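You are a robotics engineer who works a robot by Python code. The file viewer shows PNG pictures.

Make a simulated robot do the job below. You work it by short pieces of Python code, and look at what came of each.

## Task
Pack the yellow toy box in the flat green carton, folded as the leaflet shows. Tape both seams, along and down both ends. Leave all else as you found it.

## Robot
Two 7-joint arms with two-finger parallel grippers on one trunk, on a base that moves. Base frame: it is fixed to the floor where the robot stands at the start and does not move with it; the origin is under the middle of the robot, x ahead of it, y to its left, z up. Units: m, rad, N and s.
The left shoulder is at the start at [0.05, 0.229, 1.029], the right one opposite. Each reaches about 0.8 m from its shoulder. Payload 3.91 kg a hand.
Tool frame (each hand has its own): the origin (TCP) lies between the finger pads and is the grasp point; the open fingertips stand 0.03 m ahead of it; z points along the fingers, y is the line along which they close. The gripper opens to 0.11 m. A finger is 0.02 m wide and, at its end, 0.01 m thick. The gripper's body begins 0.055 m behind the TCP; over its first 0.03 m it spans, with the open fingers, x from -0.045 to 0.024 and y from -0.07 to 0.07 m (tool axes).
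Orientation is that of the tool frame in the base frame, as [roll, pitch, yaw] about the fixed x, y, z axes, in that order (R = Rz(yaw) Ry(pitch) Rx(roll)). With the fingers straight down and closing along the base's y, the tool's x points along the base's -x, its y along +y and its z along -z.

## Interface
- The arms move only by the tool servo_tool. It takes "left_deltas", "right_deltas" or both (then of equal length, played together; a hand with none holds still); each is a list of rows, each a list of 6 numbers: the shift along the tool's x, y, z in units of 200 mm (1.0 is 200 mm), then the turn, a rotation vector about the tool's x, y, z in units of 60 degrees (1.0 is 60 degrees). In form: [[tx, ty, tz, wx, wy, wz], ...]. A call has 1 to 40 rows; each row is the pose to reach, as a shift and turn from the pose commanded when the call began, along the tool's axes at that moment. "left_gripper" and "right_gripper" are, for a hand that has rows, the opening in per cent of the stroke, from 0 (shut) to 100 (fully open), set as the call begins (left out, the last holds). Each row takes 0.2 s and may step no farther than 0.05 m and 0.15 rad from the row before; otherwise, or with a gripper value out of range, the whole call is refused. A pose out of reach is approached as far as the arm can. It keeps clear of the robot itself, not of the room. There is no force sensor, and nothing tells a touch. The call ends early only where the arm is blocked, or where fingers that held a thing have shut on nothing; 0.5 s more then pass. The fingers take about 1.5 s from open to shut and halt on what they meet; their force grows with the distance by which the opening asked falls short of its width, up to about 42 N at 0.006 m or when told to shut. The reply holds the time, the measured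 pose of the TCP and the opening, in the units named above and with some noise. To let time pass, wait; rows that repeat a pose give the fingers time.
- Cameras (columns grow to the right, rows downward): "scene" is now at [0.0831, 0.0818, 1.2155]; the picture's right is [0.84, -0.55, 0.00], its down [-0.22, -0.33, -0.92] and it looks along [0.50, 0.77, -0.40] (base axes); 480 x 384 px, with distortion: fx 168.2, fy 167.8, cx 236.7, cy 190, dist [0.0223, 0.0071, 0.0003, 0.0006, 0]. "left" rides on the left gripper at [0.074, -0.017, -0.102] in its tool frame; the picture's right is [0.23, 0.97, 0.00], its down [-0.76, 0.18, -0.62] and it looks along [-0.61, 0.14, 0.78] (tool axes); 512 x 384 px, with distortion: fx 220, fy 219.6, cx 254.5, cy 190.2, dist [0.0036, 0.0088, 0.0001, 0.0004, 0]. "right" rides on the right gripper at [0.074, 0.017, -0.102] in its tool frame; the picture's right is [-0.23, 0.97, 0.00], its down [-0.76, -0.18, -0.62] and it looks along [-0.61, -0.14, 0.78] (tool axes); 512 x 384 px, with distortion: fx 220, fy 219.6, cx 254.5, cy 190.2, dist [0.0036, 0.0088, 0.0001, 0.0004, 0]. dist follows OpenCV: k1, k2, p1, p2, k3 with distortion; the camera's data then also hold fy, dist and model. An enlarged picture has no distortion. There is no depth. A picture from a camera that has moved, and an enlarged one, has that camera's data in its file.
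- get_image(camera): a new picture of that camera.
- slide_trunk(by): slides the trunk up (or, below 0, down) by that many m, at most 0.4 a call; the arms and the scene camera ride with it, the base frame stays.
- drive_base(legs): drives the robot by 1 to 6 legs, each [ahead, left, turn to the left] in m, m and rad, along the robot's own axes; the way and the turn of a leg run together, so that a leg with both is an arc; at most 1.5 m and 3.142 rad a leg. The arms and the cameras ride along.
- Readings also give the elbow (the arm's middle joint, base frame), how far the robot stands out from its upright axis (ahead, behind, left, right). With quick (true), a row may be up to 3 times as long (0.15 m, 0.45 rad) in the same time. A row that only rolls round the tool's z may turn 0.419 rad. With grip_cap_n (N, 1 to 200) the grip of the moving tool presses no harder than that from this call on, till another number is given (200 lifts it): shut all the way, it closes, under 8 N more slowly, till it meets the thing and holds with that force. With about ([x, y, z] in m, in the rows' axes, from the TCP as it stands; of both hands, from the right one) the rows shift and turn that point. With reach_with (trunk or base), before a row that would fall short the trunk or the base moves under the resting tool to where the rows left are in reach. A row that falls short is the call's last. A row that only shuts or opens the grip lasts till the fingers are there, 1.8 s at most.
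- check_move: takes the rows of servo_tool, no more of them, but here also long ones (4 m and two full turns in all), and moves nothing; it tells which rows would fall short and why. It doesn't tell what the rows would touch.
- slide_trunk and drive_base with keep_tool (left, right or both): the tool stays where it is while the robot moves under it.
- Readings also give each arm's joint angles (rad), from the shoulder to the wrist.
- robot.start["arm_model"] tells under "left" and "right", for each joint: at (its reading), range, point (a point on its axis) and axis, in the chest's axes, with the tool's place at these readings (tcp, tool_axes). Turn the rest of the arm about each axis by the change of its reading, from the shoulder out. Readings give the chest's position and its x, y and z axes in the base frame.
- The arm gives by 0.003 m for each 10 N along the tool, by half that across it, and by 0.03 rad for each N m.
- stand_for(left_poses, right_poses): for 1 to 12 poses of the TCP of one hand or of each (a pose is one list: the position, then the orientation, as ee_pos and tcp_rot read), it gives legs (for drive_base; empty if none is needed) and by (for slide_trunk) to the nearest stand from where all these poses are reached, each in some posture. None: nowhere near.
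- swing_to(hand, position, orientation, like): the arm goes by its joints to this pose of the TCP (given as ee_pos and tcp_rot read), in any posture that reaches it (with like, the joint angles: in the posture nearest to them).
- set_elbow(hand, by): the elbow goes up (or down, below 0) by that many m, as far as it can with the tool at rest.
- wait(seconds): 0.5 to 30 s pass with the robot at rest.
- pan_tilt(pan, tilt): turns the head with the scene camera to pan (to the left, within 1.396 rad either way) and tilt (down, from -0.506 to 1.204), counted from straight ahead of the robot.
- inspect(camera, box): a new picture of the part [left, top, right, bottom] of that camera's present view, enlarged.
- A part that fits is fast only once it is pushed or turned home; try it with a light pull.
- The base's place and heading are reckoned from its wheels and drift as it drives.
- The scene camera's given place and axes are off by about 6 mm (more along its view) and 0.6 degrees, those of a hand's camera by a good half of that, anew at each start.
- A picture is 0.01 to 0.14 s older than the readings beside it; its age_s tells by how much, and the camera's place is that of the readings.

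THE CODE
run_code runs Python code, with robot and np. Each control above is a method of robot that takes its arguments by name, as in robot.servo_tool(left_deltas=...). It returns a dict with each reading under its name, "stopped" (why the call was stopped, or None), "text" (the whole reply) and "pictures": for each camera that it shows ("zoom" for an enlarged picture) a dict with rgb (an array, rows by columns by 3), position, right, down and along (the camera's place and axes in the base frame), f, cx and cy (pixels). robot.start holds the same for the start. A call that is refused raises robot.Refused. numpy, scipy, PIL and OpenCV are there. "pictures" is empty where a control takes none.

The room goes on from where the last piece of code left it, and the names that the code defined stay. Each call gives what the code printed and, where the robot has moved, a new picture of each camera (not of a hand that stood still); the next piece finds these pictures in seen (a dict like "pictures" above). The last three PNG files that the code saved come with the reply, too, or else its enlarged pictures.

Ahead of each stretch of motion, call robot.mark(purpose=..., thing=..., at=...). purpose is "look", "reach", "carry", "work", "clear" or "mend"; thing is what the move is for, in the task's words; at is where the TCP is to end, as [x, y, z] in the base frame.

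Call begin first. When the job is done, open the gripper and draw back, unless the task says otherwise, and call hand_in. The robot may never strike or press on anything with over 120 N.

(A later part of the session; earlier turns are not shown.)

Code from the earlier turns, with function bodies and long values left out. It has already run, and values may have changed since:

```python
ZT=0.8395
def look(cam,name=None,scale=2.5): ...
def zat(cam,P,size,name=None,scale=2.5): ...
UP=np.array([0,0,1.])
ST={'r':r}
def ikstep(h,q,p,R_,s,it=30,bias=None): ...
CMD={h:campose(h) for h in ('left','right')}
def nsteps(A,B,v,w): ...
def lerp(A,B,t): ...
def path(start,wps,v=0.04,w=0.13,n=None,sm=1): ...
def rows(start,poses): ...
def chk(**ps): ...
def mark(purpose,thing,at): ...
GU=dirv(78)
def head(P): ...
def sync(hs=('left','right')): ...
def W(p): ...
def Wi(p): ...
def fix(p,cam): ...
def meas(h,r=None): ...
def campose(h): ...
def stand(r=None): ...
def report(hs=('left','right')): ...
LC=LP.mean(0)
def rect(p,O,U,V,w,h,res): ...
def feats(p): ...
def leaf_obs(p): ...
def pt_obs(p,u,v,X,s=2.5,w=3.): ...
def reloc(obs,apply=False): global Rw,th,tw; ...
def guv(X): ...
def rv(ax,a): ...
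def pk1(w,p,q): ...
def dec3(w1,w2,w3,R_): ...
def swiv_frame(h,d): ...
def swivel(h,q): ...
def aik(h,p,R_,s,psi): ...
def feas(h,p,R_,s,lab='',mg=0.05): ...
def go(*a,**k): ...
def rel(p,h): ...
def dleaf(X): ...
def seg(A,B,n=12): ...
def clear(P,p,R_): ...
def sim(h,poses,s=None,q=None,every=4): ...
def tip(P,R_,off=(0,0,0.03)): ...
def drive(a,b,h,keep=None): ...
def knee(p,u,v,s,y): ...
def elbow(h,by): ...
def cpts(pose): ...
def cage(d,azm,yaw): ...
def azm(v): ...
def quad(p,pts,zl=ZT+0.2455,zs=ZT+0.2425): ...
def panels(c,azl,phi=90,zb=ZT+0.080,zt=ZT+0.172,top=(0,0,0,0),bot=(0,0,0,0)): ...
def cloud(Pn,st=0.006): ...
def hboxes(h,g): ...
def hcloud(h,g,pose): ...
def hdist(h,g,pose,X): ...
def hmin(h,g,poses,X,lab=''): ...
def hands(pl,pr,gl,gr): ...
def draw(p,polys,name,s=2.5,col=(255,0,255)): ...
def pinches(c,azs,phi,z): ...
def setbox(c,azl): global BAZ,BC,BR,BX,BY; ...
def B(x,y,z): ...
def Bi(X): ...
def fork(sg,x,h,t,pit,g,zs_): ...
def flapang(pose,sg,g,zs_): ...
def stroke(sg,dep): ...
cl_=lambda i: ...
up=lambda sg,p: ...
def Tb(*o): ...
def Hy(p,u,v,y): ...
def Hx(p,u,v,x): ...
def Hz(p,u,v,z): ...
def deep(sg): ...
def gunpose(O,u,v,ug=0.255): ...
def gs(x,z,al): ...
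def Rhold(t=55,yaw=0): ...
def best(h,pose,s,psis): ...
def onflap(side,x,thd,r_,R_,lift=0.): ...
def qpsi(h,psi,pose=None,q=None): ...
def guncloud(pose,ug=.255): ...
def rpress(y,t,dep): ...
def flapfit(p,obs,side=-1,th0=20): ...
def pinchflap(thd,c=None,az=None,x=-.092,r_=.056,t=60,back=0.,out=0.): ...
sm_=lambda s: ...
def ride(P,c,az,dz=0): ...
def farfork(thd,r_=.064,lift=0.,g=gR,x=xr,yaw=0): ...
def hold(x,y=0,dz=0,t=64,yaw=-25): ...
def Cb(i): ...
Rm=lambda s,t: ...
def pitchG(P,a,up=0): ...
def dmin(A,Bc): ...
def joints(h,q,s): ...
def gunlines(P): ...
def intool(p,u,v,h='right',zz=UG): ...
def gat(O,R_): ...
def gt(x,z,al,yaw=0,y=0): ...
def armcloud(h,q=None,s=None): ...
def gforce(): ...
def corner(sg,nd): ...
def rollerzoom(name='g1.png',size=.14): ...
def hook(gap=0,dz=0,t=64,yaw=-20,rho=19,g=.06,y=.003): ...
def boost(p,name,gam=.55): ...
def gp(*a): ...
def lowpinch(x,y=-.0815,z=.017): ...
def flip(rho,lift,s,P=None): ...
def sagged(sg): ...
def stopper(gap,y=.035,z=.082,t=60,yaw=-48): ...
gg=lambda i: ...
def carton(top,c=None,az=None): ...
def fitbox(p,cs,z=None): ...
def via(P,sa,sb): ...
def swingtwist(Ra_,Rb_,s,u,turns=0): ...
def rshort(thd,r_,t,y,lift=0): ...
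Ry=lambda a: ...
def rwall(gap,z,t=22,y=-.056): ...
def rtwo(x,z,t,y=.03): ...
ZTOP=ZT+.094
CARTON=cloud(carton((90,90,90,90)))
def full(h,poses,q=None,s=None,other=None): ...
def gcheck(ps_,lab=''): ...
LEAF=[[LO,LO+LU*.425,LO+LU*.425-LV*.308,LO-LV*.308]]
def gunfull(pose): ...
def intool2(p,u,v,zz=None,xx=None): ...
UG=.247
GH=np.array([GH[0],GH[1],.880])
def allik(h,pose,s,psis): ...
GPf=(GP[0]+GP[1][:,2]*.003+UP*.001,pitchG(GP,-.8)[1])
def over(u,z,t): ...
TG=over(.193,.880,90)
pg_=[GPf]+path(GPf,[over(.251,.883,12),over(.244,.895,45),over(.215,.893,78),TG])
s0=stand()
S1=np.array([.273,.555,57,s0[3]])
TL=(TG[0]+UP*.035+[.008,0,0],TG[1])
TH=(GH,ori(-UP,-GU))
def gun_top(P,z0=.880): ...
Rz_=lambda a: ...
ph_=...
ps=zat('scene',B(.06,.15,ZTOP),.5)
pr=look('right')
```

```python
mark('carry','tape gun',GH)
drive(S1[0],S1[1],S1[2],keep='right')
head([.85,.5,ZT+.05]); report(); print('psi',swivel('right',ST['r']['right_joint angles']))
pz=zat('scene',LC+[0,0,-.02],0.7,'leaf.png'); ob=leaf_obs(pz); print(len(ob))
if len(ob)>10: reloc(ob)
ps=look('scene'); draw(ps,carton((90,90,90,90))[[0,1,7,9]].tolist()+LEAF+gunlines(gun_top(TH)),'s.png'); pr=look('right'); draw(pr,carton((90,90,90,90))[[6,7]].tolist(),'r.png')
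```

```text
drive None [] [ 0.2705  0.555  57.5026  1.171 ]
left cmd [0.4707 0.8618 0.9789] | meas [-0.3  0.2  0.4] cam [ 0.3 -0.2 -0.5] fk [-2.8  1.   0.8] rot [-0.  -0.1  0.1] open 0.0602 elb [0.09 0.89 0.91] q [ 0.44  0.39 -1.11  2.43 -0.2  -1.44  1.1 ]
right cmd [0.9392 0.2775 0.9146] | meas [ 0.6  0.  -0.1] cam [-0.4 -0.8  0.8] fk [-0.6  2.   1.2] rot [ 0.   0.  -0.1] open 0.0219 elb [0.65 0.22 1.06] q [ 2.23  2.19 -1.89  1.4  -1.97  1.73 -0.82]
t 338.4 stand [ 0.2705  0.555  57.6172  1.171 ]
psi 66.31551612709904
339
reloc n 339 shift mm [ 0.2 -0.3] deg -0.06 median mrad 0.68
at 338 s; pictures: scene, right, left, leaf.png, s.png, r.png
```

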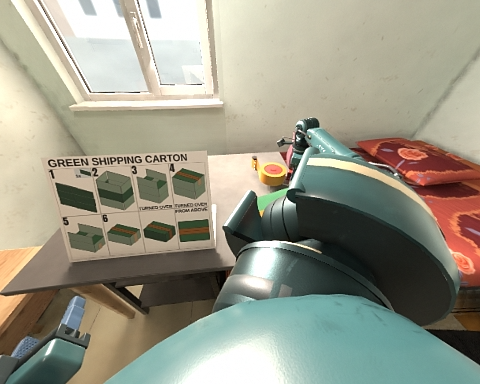

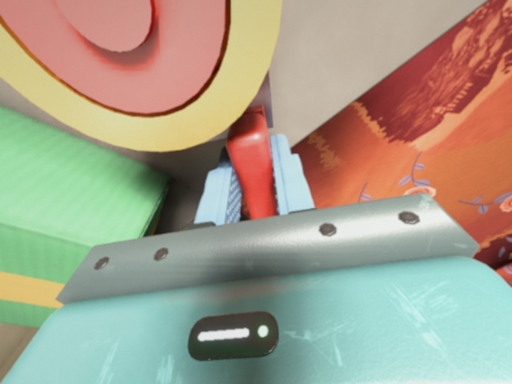

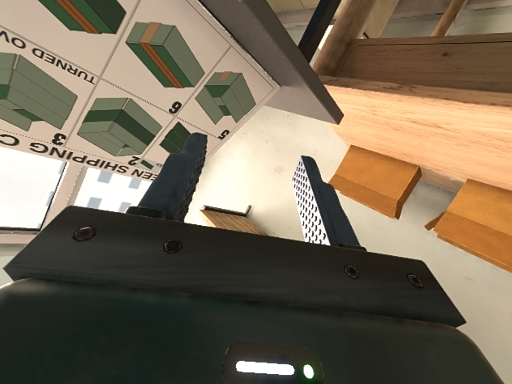

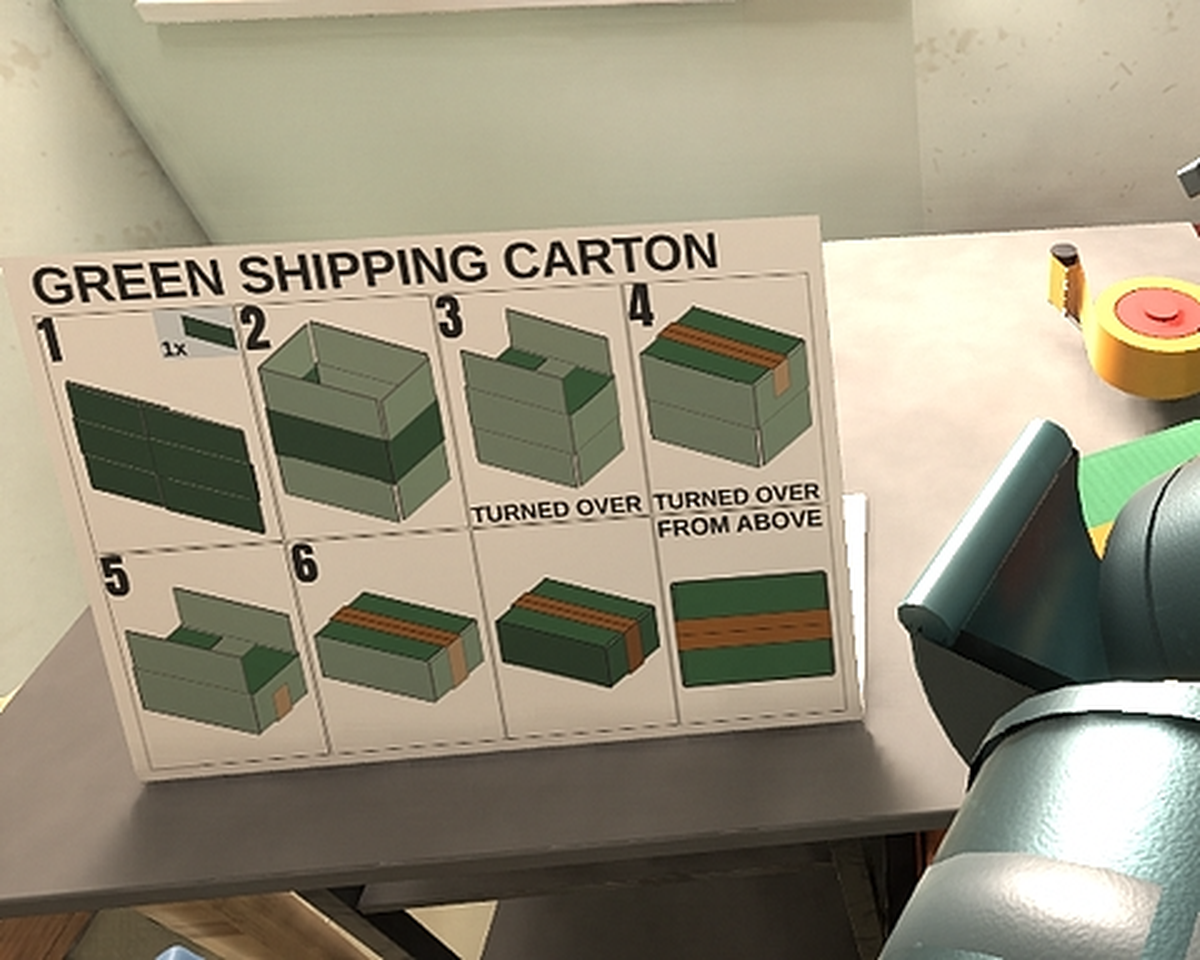

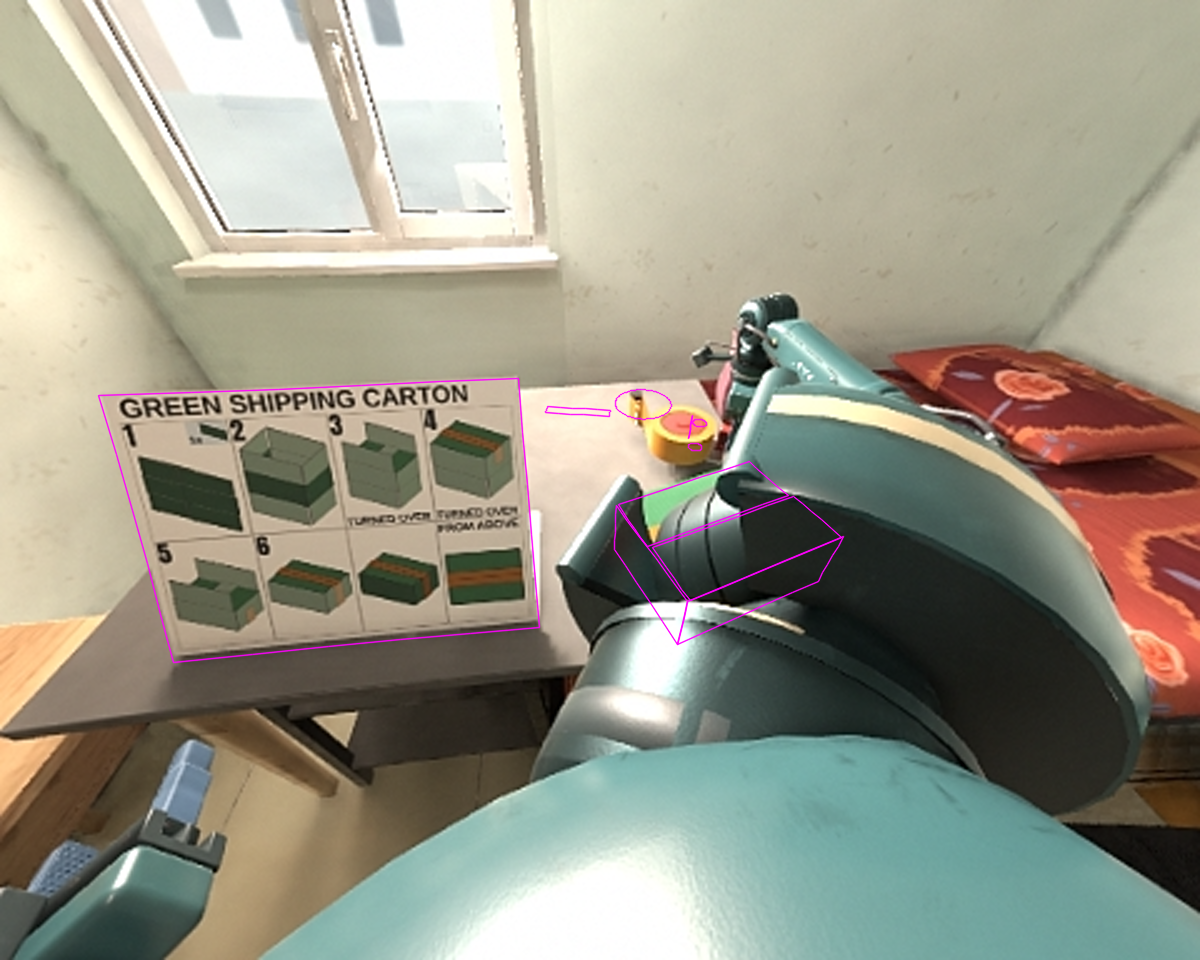

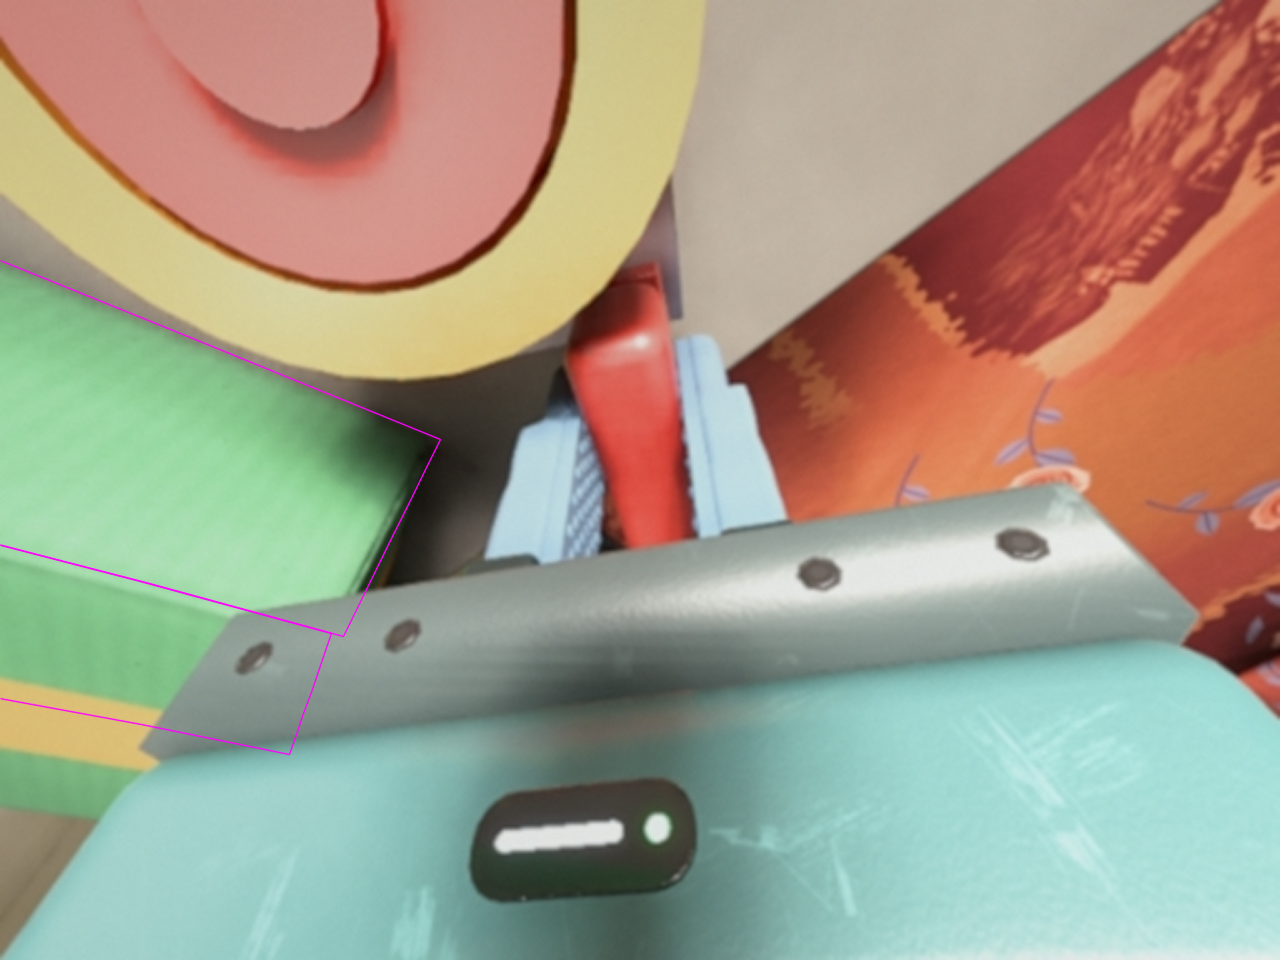

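```python
ph_=path(CMD['right'],[(np.array([.995,.34,.92]),Rz_(200)),(np.array([1.02,.42,.92]),Rz_(140)),(GH+UP*.028-[.008,.004,0],Rz_(84)),(GH+UP*.008,TH[1])],w=.145)+[(GH+UP*.0005,TH[1])]
sim('right',ph_,every=3); chk(right=ph_)
full('right',ph_,other=CARTON)
p0=fix(robot.start['pictures']['scene'],'scene'); draw(p0,LEAF+gunlines(gun_top(TH)),'s0.png')
```

```text
0 [0.95  0.29  0.916] q [ 2.27  2.15 -1.93  1.36 -1.98  1.73 -0.67] psi 66 elb [0.66 0.23 1.07] wr [0.95 0.29 1.11] 
3 [0.984 0.328 0.919] q [ 2.4   2.02 -2.08  1.25 -1.97  1.71 -0.2 ] psi 67 elb [0.69 0.26 1.08] wr [0.98 0.33 1.11] 
6 [1.002 0.362 0.92 ] q [ 2.52  1.94 -2.24  1.19 -1.94  1.68  0.28] psi 69 elb [0.71 0.28 1.08] wr [1.   0.36 1.11] 
9 [1.012 0.394 0.92 ] q [ 2.62  1.87 -2.41  1.17 -1.89  1.64  0.77] psi 72 elb [0.73 0.29 1.09] wr [1.01 0.39 1.11] 
12 [1.025 0.427 0.919] q [ 2.5   1.69 -2.57  1.11 -1.62  1.47  1.26] psi 91 elb [0.75 0.31 1.14] wr [1.02 0.43 1.11] 
15 [1.047 0.46  0.914] q [ 2.15  1.44 -2.57  0.95 -1.26  1.27  1.65] psi 114 elb [0.78 0.36 1.19] wr [1.05 0.46 1.1 ] 
18 [1.07  0.493 0.904] q [ 1.87  1.23 -2.55  0.73 -0.96  1.21  1.97] psi 129 elb [0.8  0.41 1.19] wr [1.07 0.49 1.09] 
20 [1.079 0.501 0.88 ] q [ 1.66  1.14 -2.5   0.56 -0.79  1.2   2.03] psi 138 elb [0.8  0.44 1.17] wr [1.08 0.5  1.07] 
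right leaflet clearance [0.117 0.12  0.235] [20 20 17]
right every row is in reach
arm-arm axis distance 0.137 1
at 338 s; pictures: scene, s0.png
```

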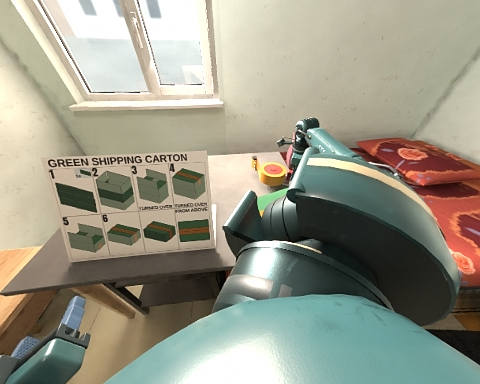

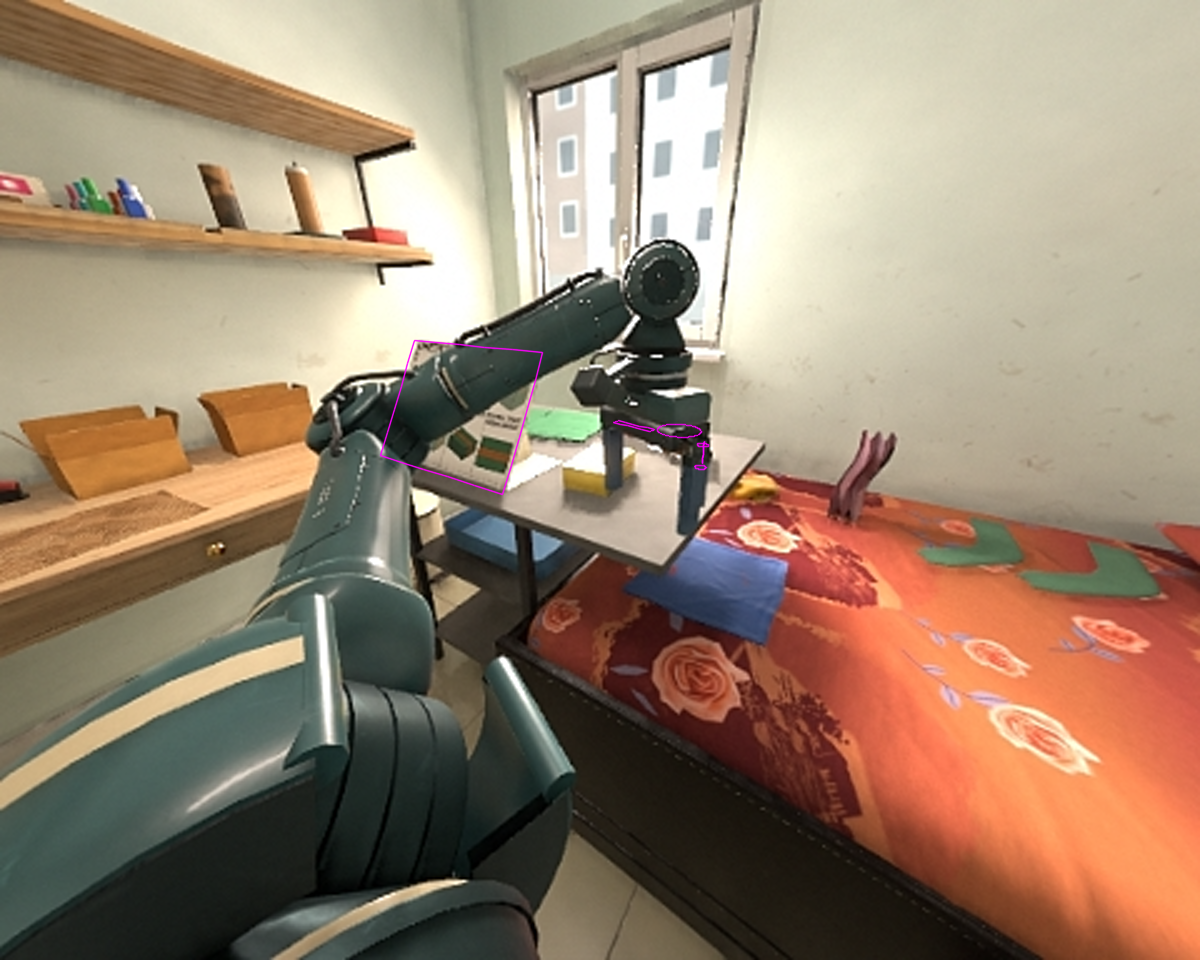

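```python
mark('carry','tape gun',GH)
go(right=ph_); print('psi',swivel('right',ST['r']['right_joint angles']))
ps=zat('scene',GH-GU*.05,.5); draw(ps,gunlines(gun_top(TH)),'s.png'); pr=look('right'); draw(pr,gunlines(gun_top(TH)),'r.png')
```

```text
right cmd [1.079  0.5008 0.8805] | meas [-1.5  1.2  0.7] cam [-1.3  0.2  1. ] fk [-2.3  1.4  0.7] rot [ 0.1 -0.3 -0. ] open 0.0219 elb [0.8  0.43 1.16] q [ 1.54  1.21 -2.12  0.61 -1.09  1.24  2.1 ]
t 343.1 stand [ 0.2705  0.555  57.6172  1.1709]
psi 121.36063133074647
at 343 s; pictures: scene, right, s.png, r.png
```

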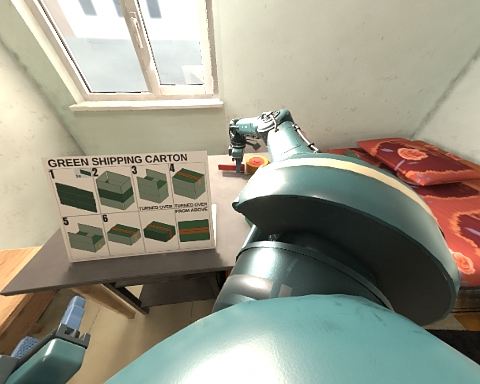

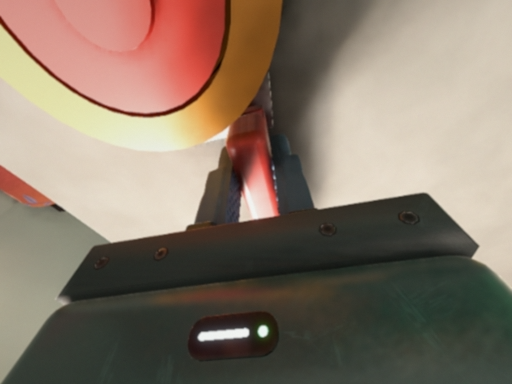

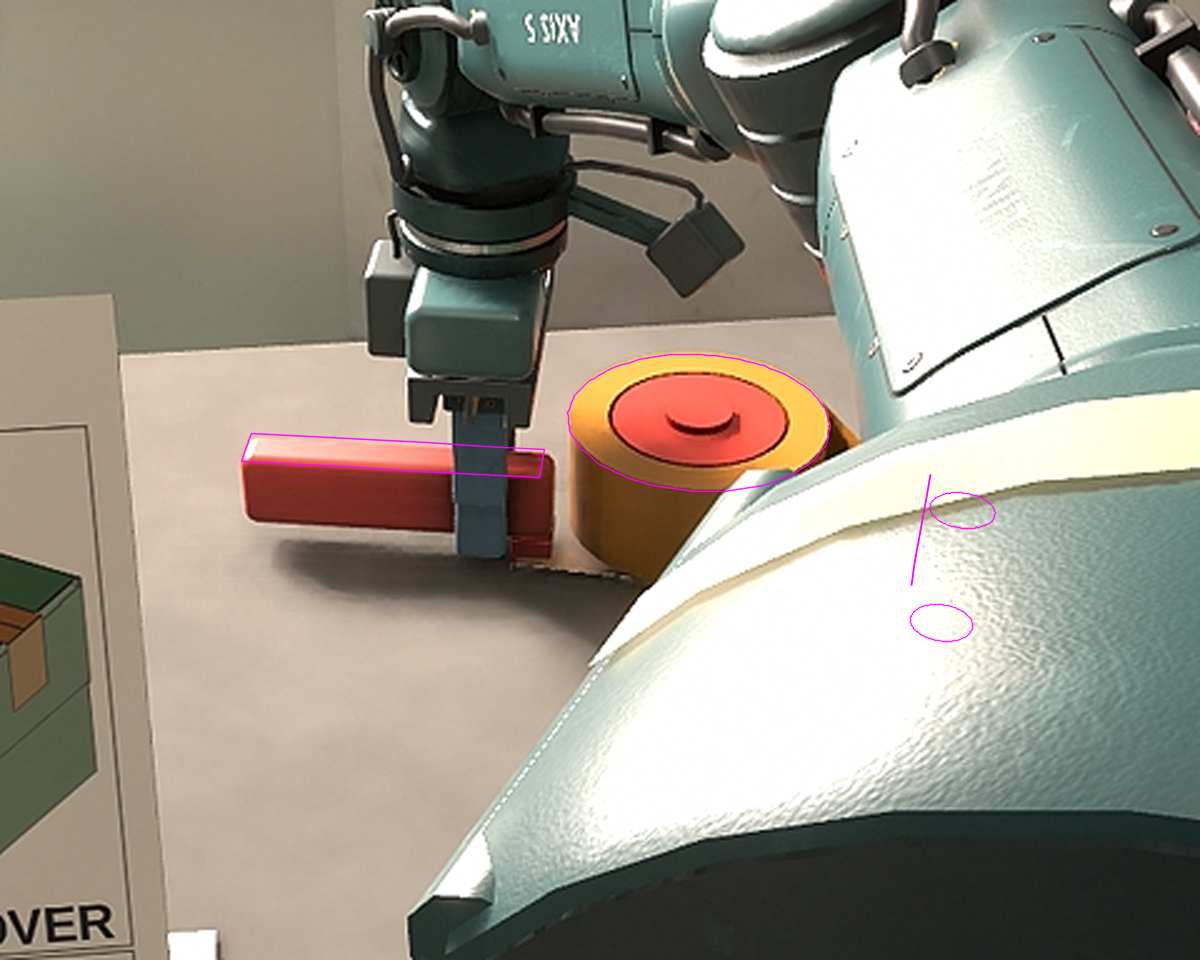

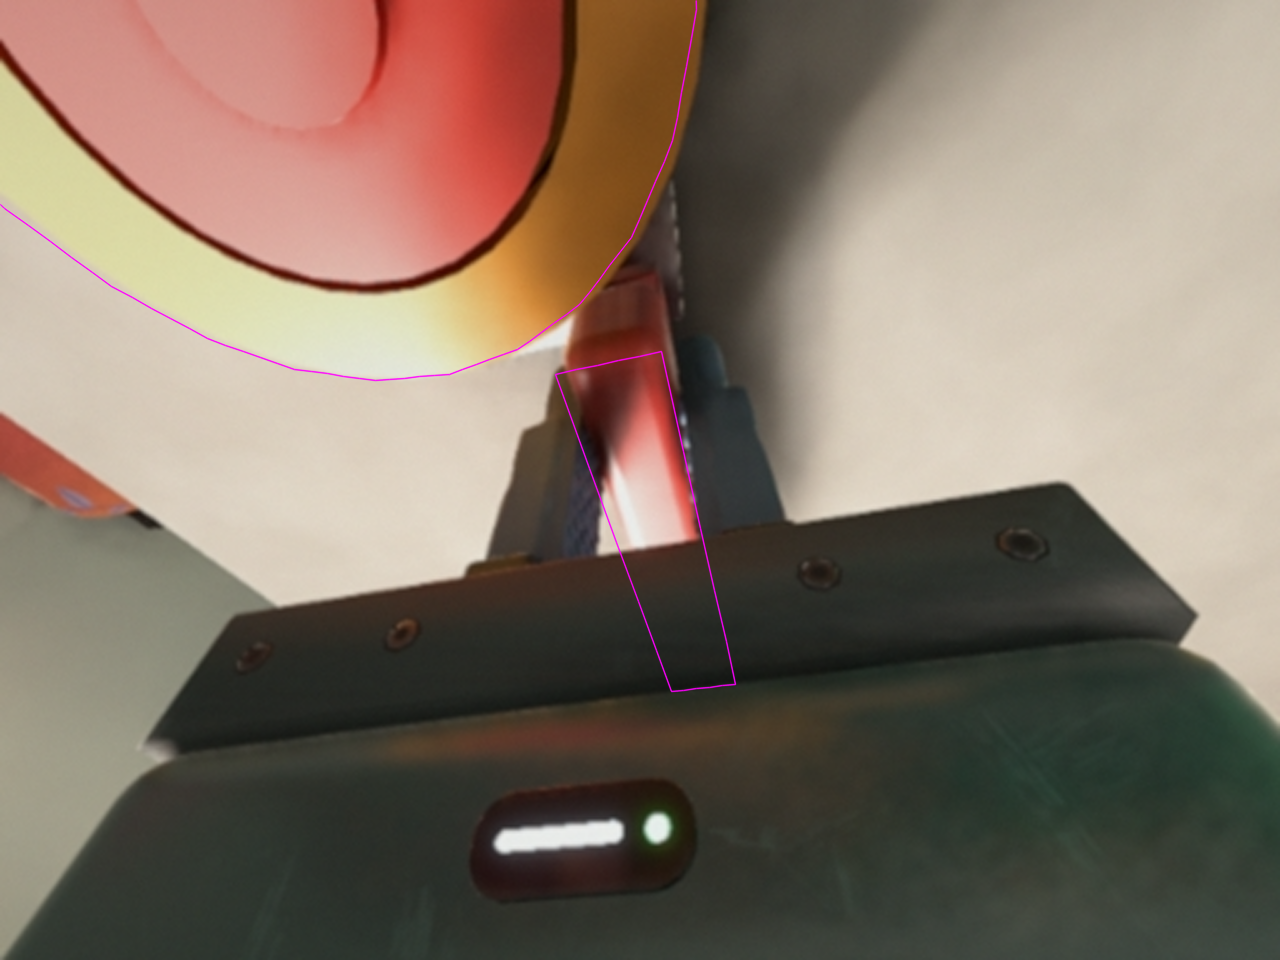

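```python
C0=CMD['right']; E_=(np.array([.885,.325,1.09]),C0[1])
pz_=[C0,C0]+path(C0,[(C0[0]+[-.004,0,.075],C0[1]),E_])
sim('right',pz_,every=3); assert ST['short']==0; full('right',pz_,other=CARTON)
hmin('right',.06,pz_[2:],guncloud(gun_top(TH),UG),'gun')
t=robot.check_move(right_deltas=rows(CMD['right'],pz_))['text']; print(t); assert 'every row' in t
mark('clear','tape gun',E_[0])
go(right=pz_,rg=.08); report(('left',))
ps=look('scene'); draw(ps,LEAF+gunlines(gun_top(TH)),'s.png'); pr=look('right','r0.png'); draw(pr,gunlines(gun_top(TH))+carton((90,90,90,90))[[1,7]].tolist(),'r.png')
```

```text
0 [1.079 0.501 0.88 ] q [ 1.52  1.19 -2.11  0.56 -1.07  1.26  2.08] psi 122 elb [0.8  0.43 1.15] wr [1.08 0.5  1.07] 
3 [1.07  0.496 0.949] q [ 1.84  1.32 -2.15  0.77 -1.29  1.4   2.19] psi 108 elb [0.79 0.39 1.19] wr [1.07 0.5  1.14] 
6 [1.004 0.436 1.005] q [ 2.23  1.72 -2.02  1.26 -1.72  1.74  2.34] psi 77 elb [0.74 0.29 1.15] wr [1.   0.44 1.2 ] 
9 [0.933 0.369 1.056] q [ 2.06  1.97 -1.58  1.57 -1.78  2.01  2.34] psi 64 elb [0.69 0.24 1.12] wr [0.93 0.37 1.25] 
11 [0.885 0.325 1.09 ] q [ 1.72  2.14 -1.27  1.69 -1.61  2.01  2.32] psi 69 elb [0.64 0.2  1.15] wr [0.88 0.33 1.28] 
right leaflet clearance [0.124 0.125 0.19 ] [0 0 6]
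arm-arm axis distance 0.18 8
gun right {'f+': (20, 0), 'f-': (3, 0), 'F+': (25, 0), 'F-': (16, 0), 'body': (74, 0), 'side': (101, 0), 'wrist': (119, 0), 'cam': (107, 0)}
every row is in reach
right cmd [0.885 0.325 1.09 ] | meas [2.6 0.8 1.4] cam [2.3 0.2 0.4] fk [1.5 2.2 1.6] rot [ 0.2 -0.1 -0.1] open 0.0798 elb [0.64 0.2  1.16] q [ 1.74  2.13 -1.28  1.68 -1.61  2.01  2.32]
t 346.8 stand [ 0.2705  0.555  57.6172  1.1729]
left cmd [0.4707 0.8618 0.9789] | meas [-0.5  0.3  0.5] cam [ 0.1 -0.1 -0.5] fk [-2.7  0.4  1.2] rot [-0.1 -0.1  0.1] open 0.0602 elb [0.09 0.88 0.91] q [ 0.43  0.39 -1.11  2.43 -0.21 -1.44  1.1 ]
t 346.8 stand [ 0.2705  0.555  57.6172  1.1729]
at 347 s; pictures: scene, right, s.png, r0.png, r.png
```

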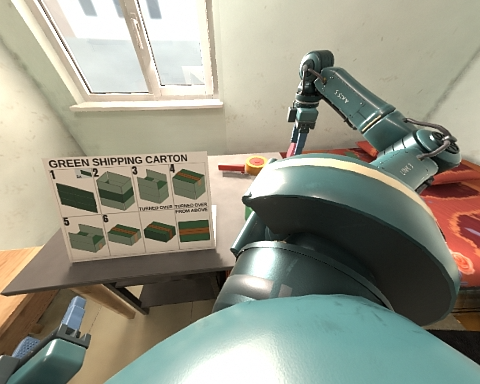

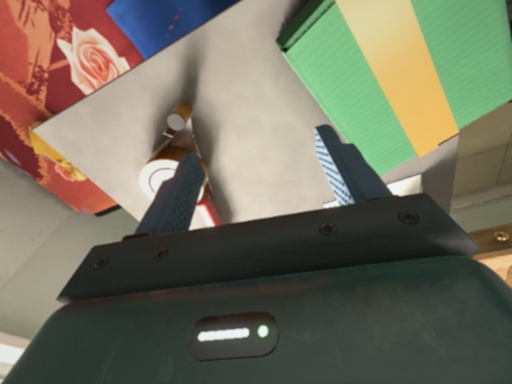

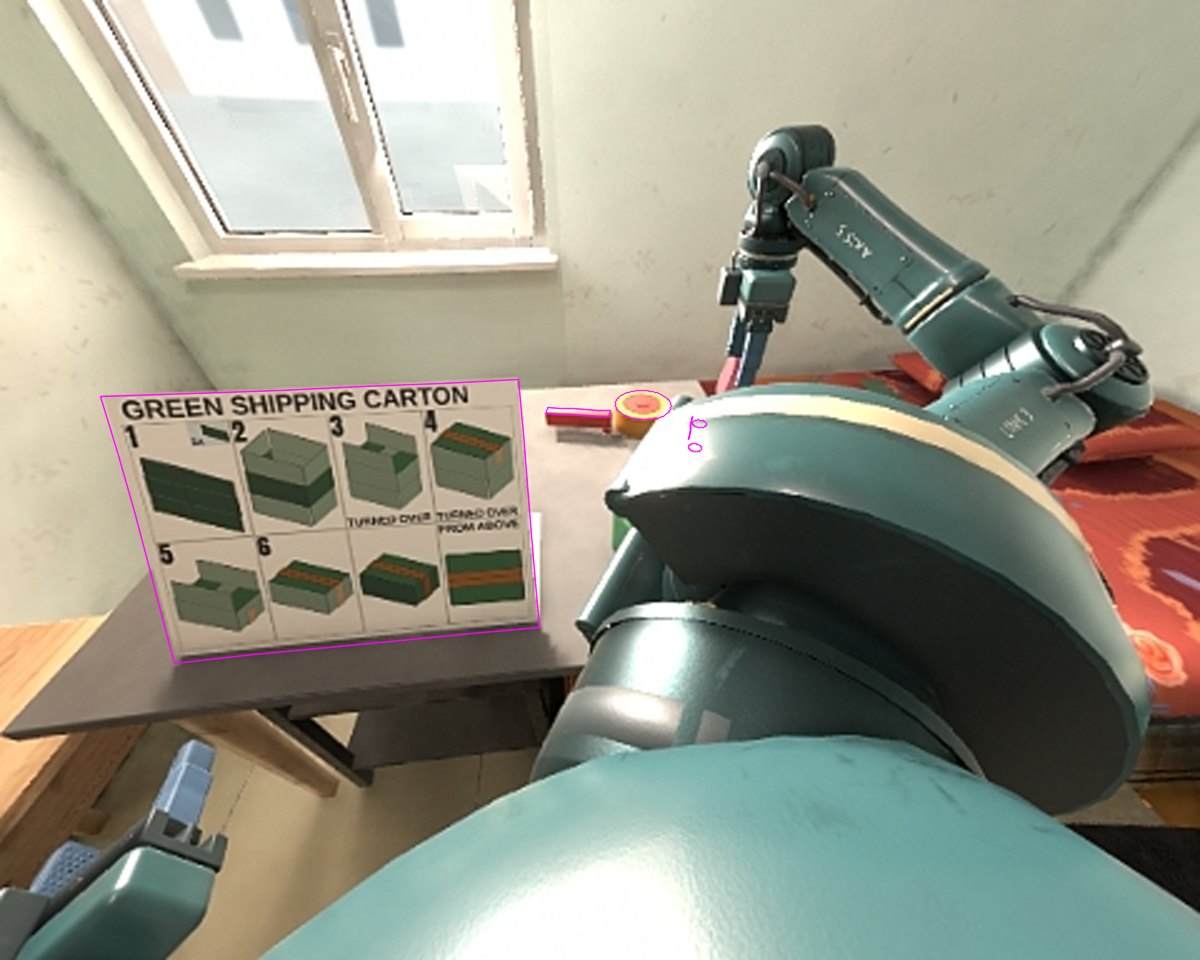

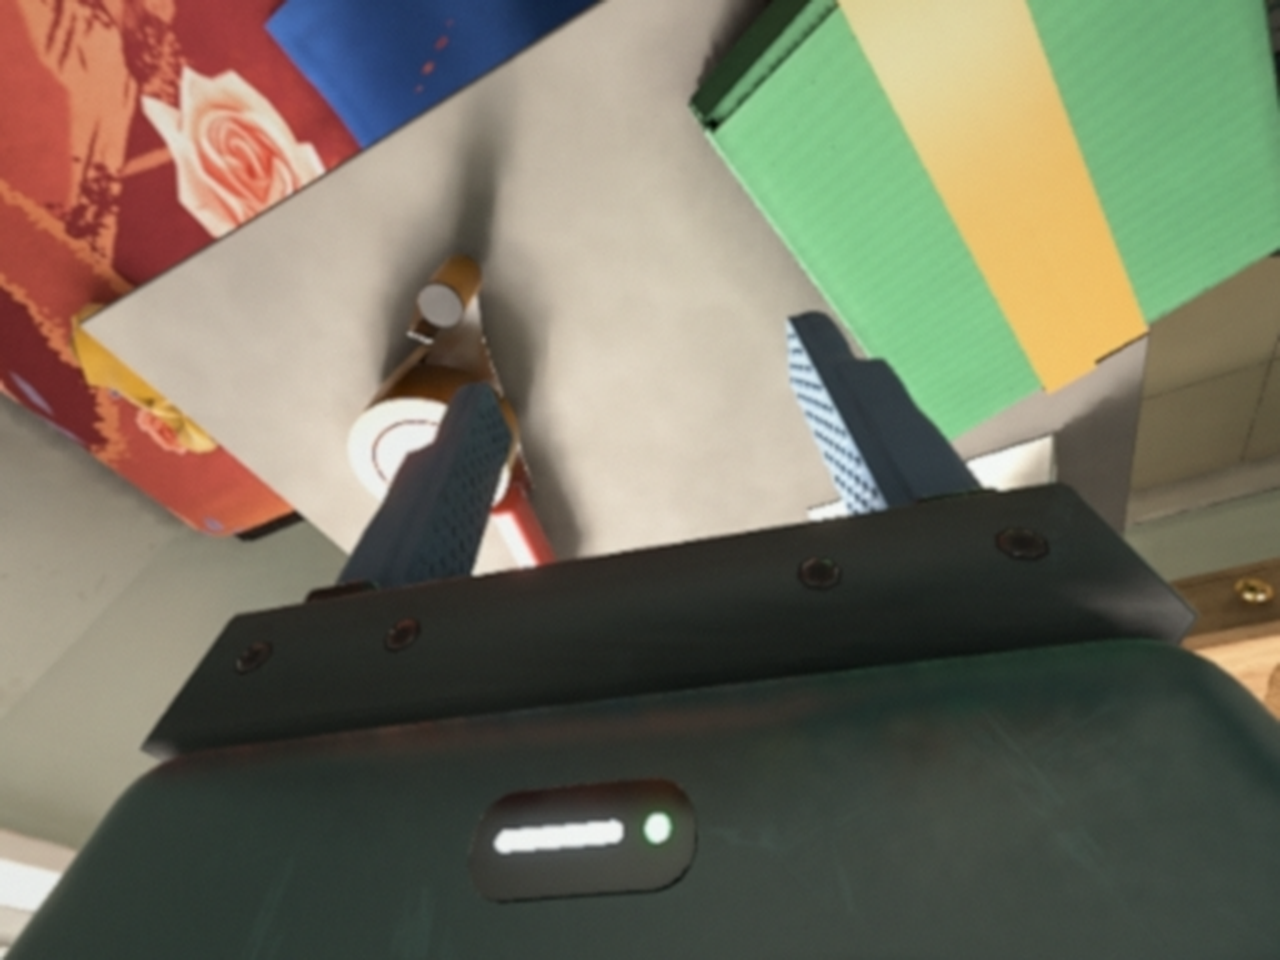

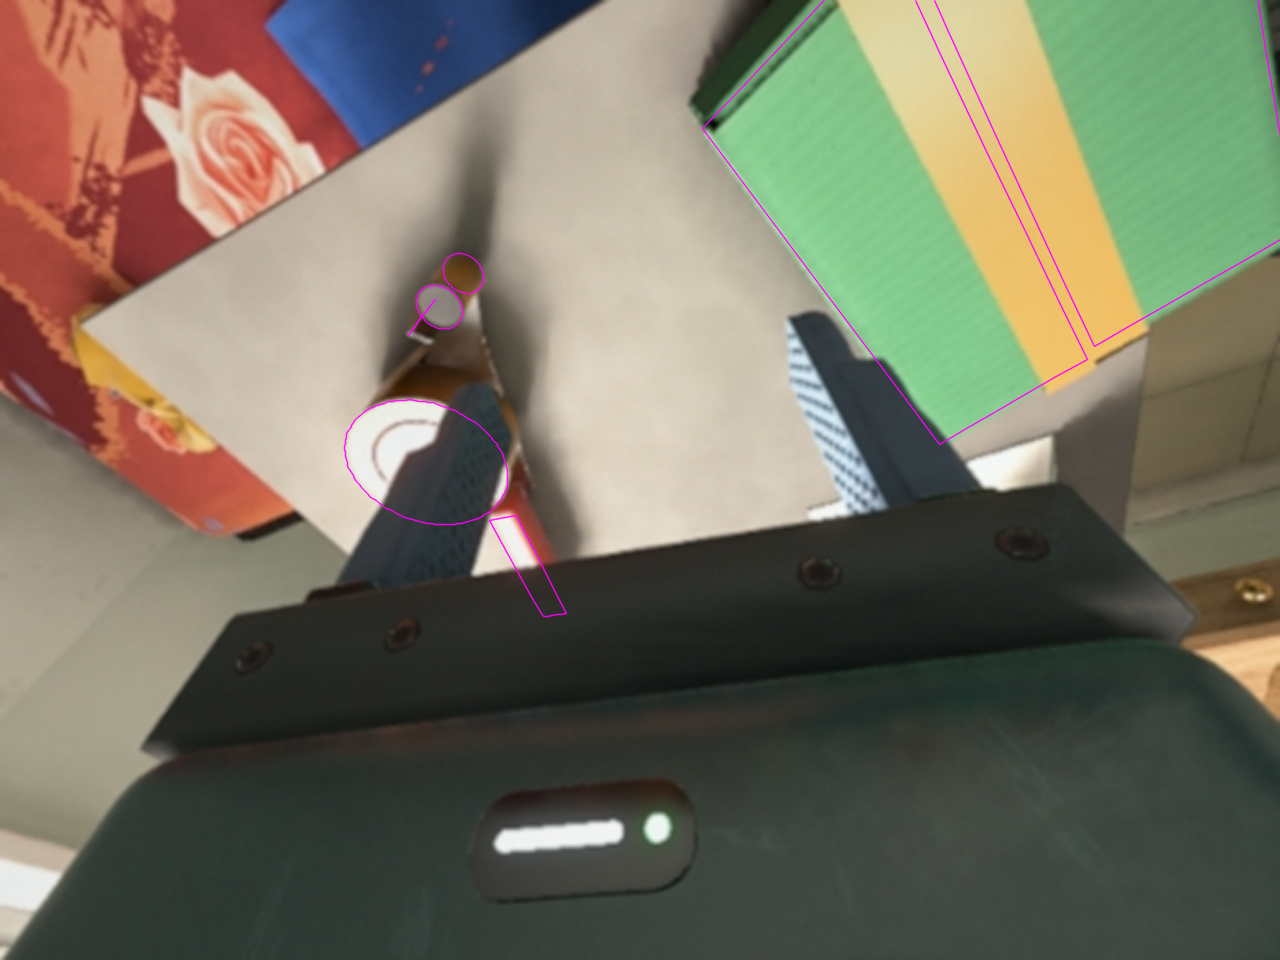

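Request:
hand_in()

```text
Handed in.
```

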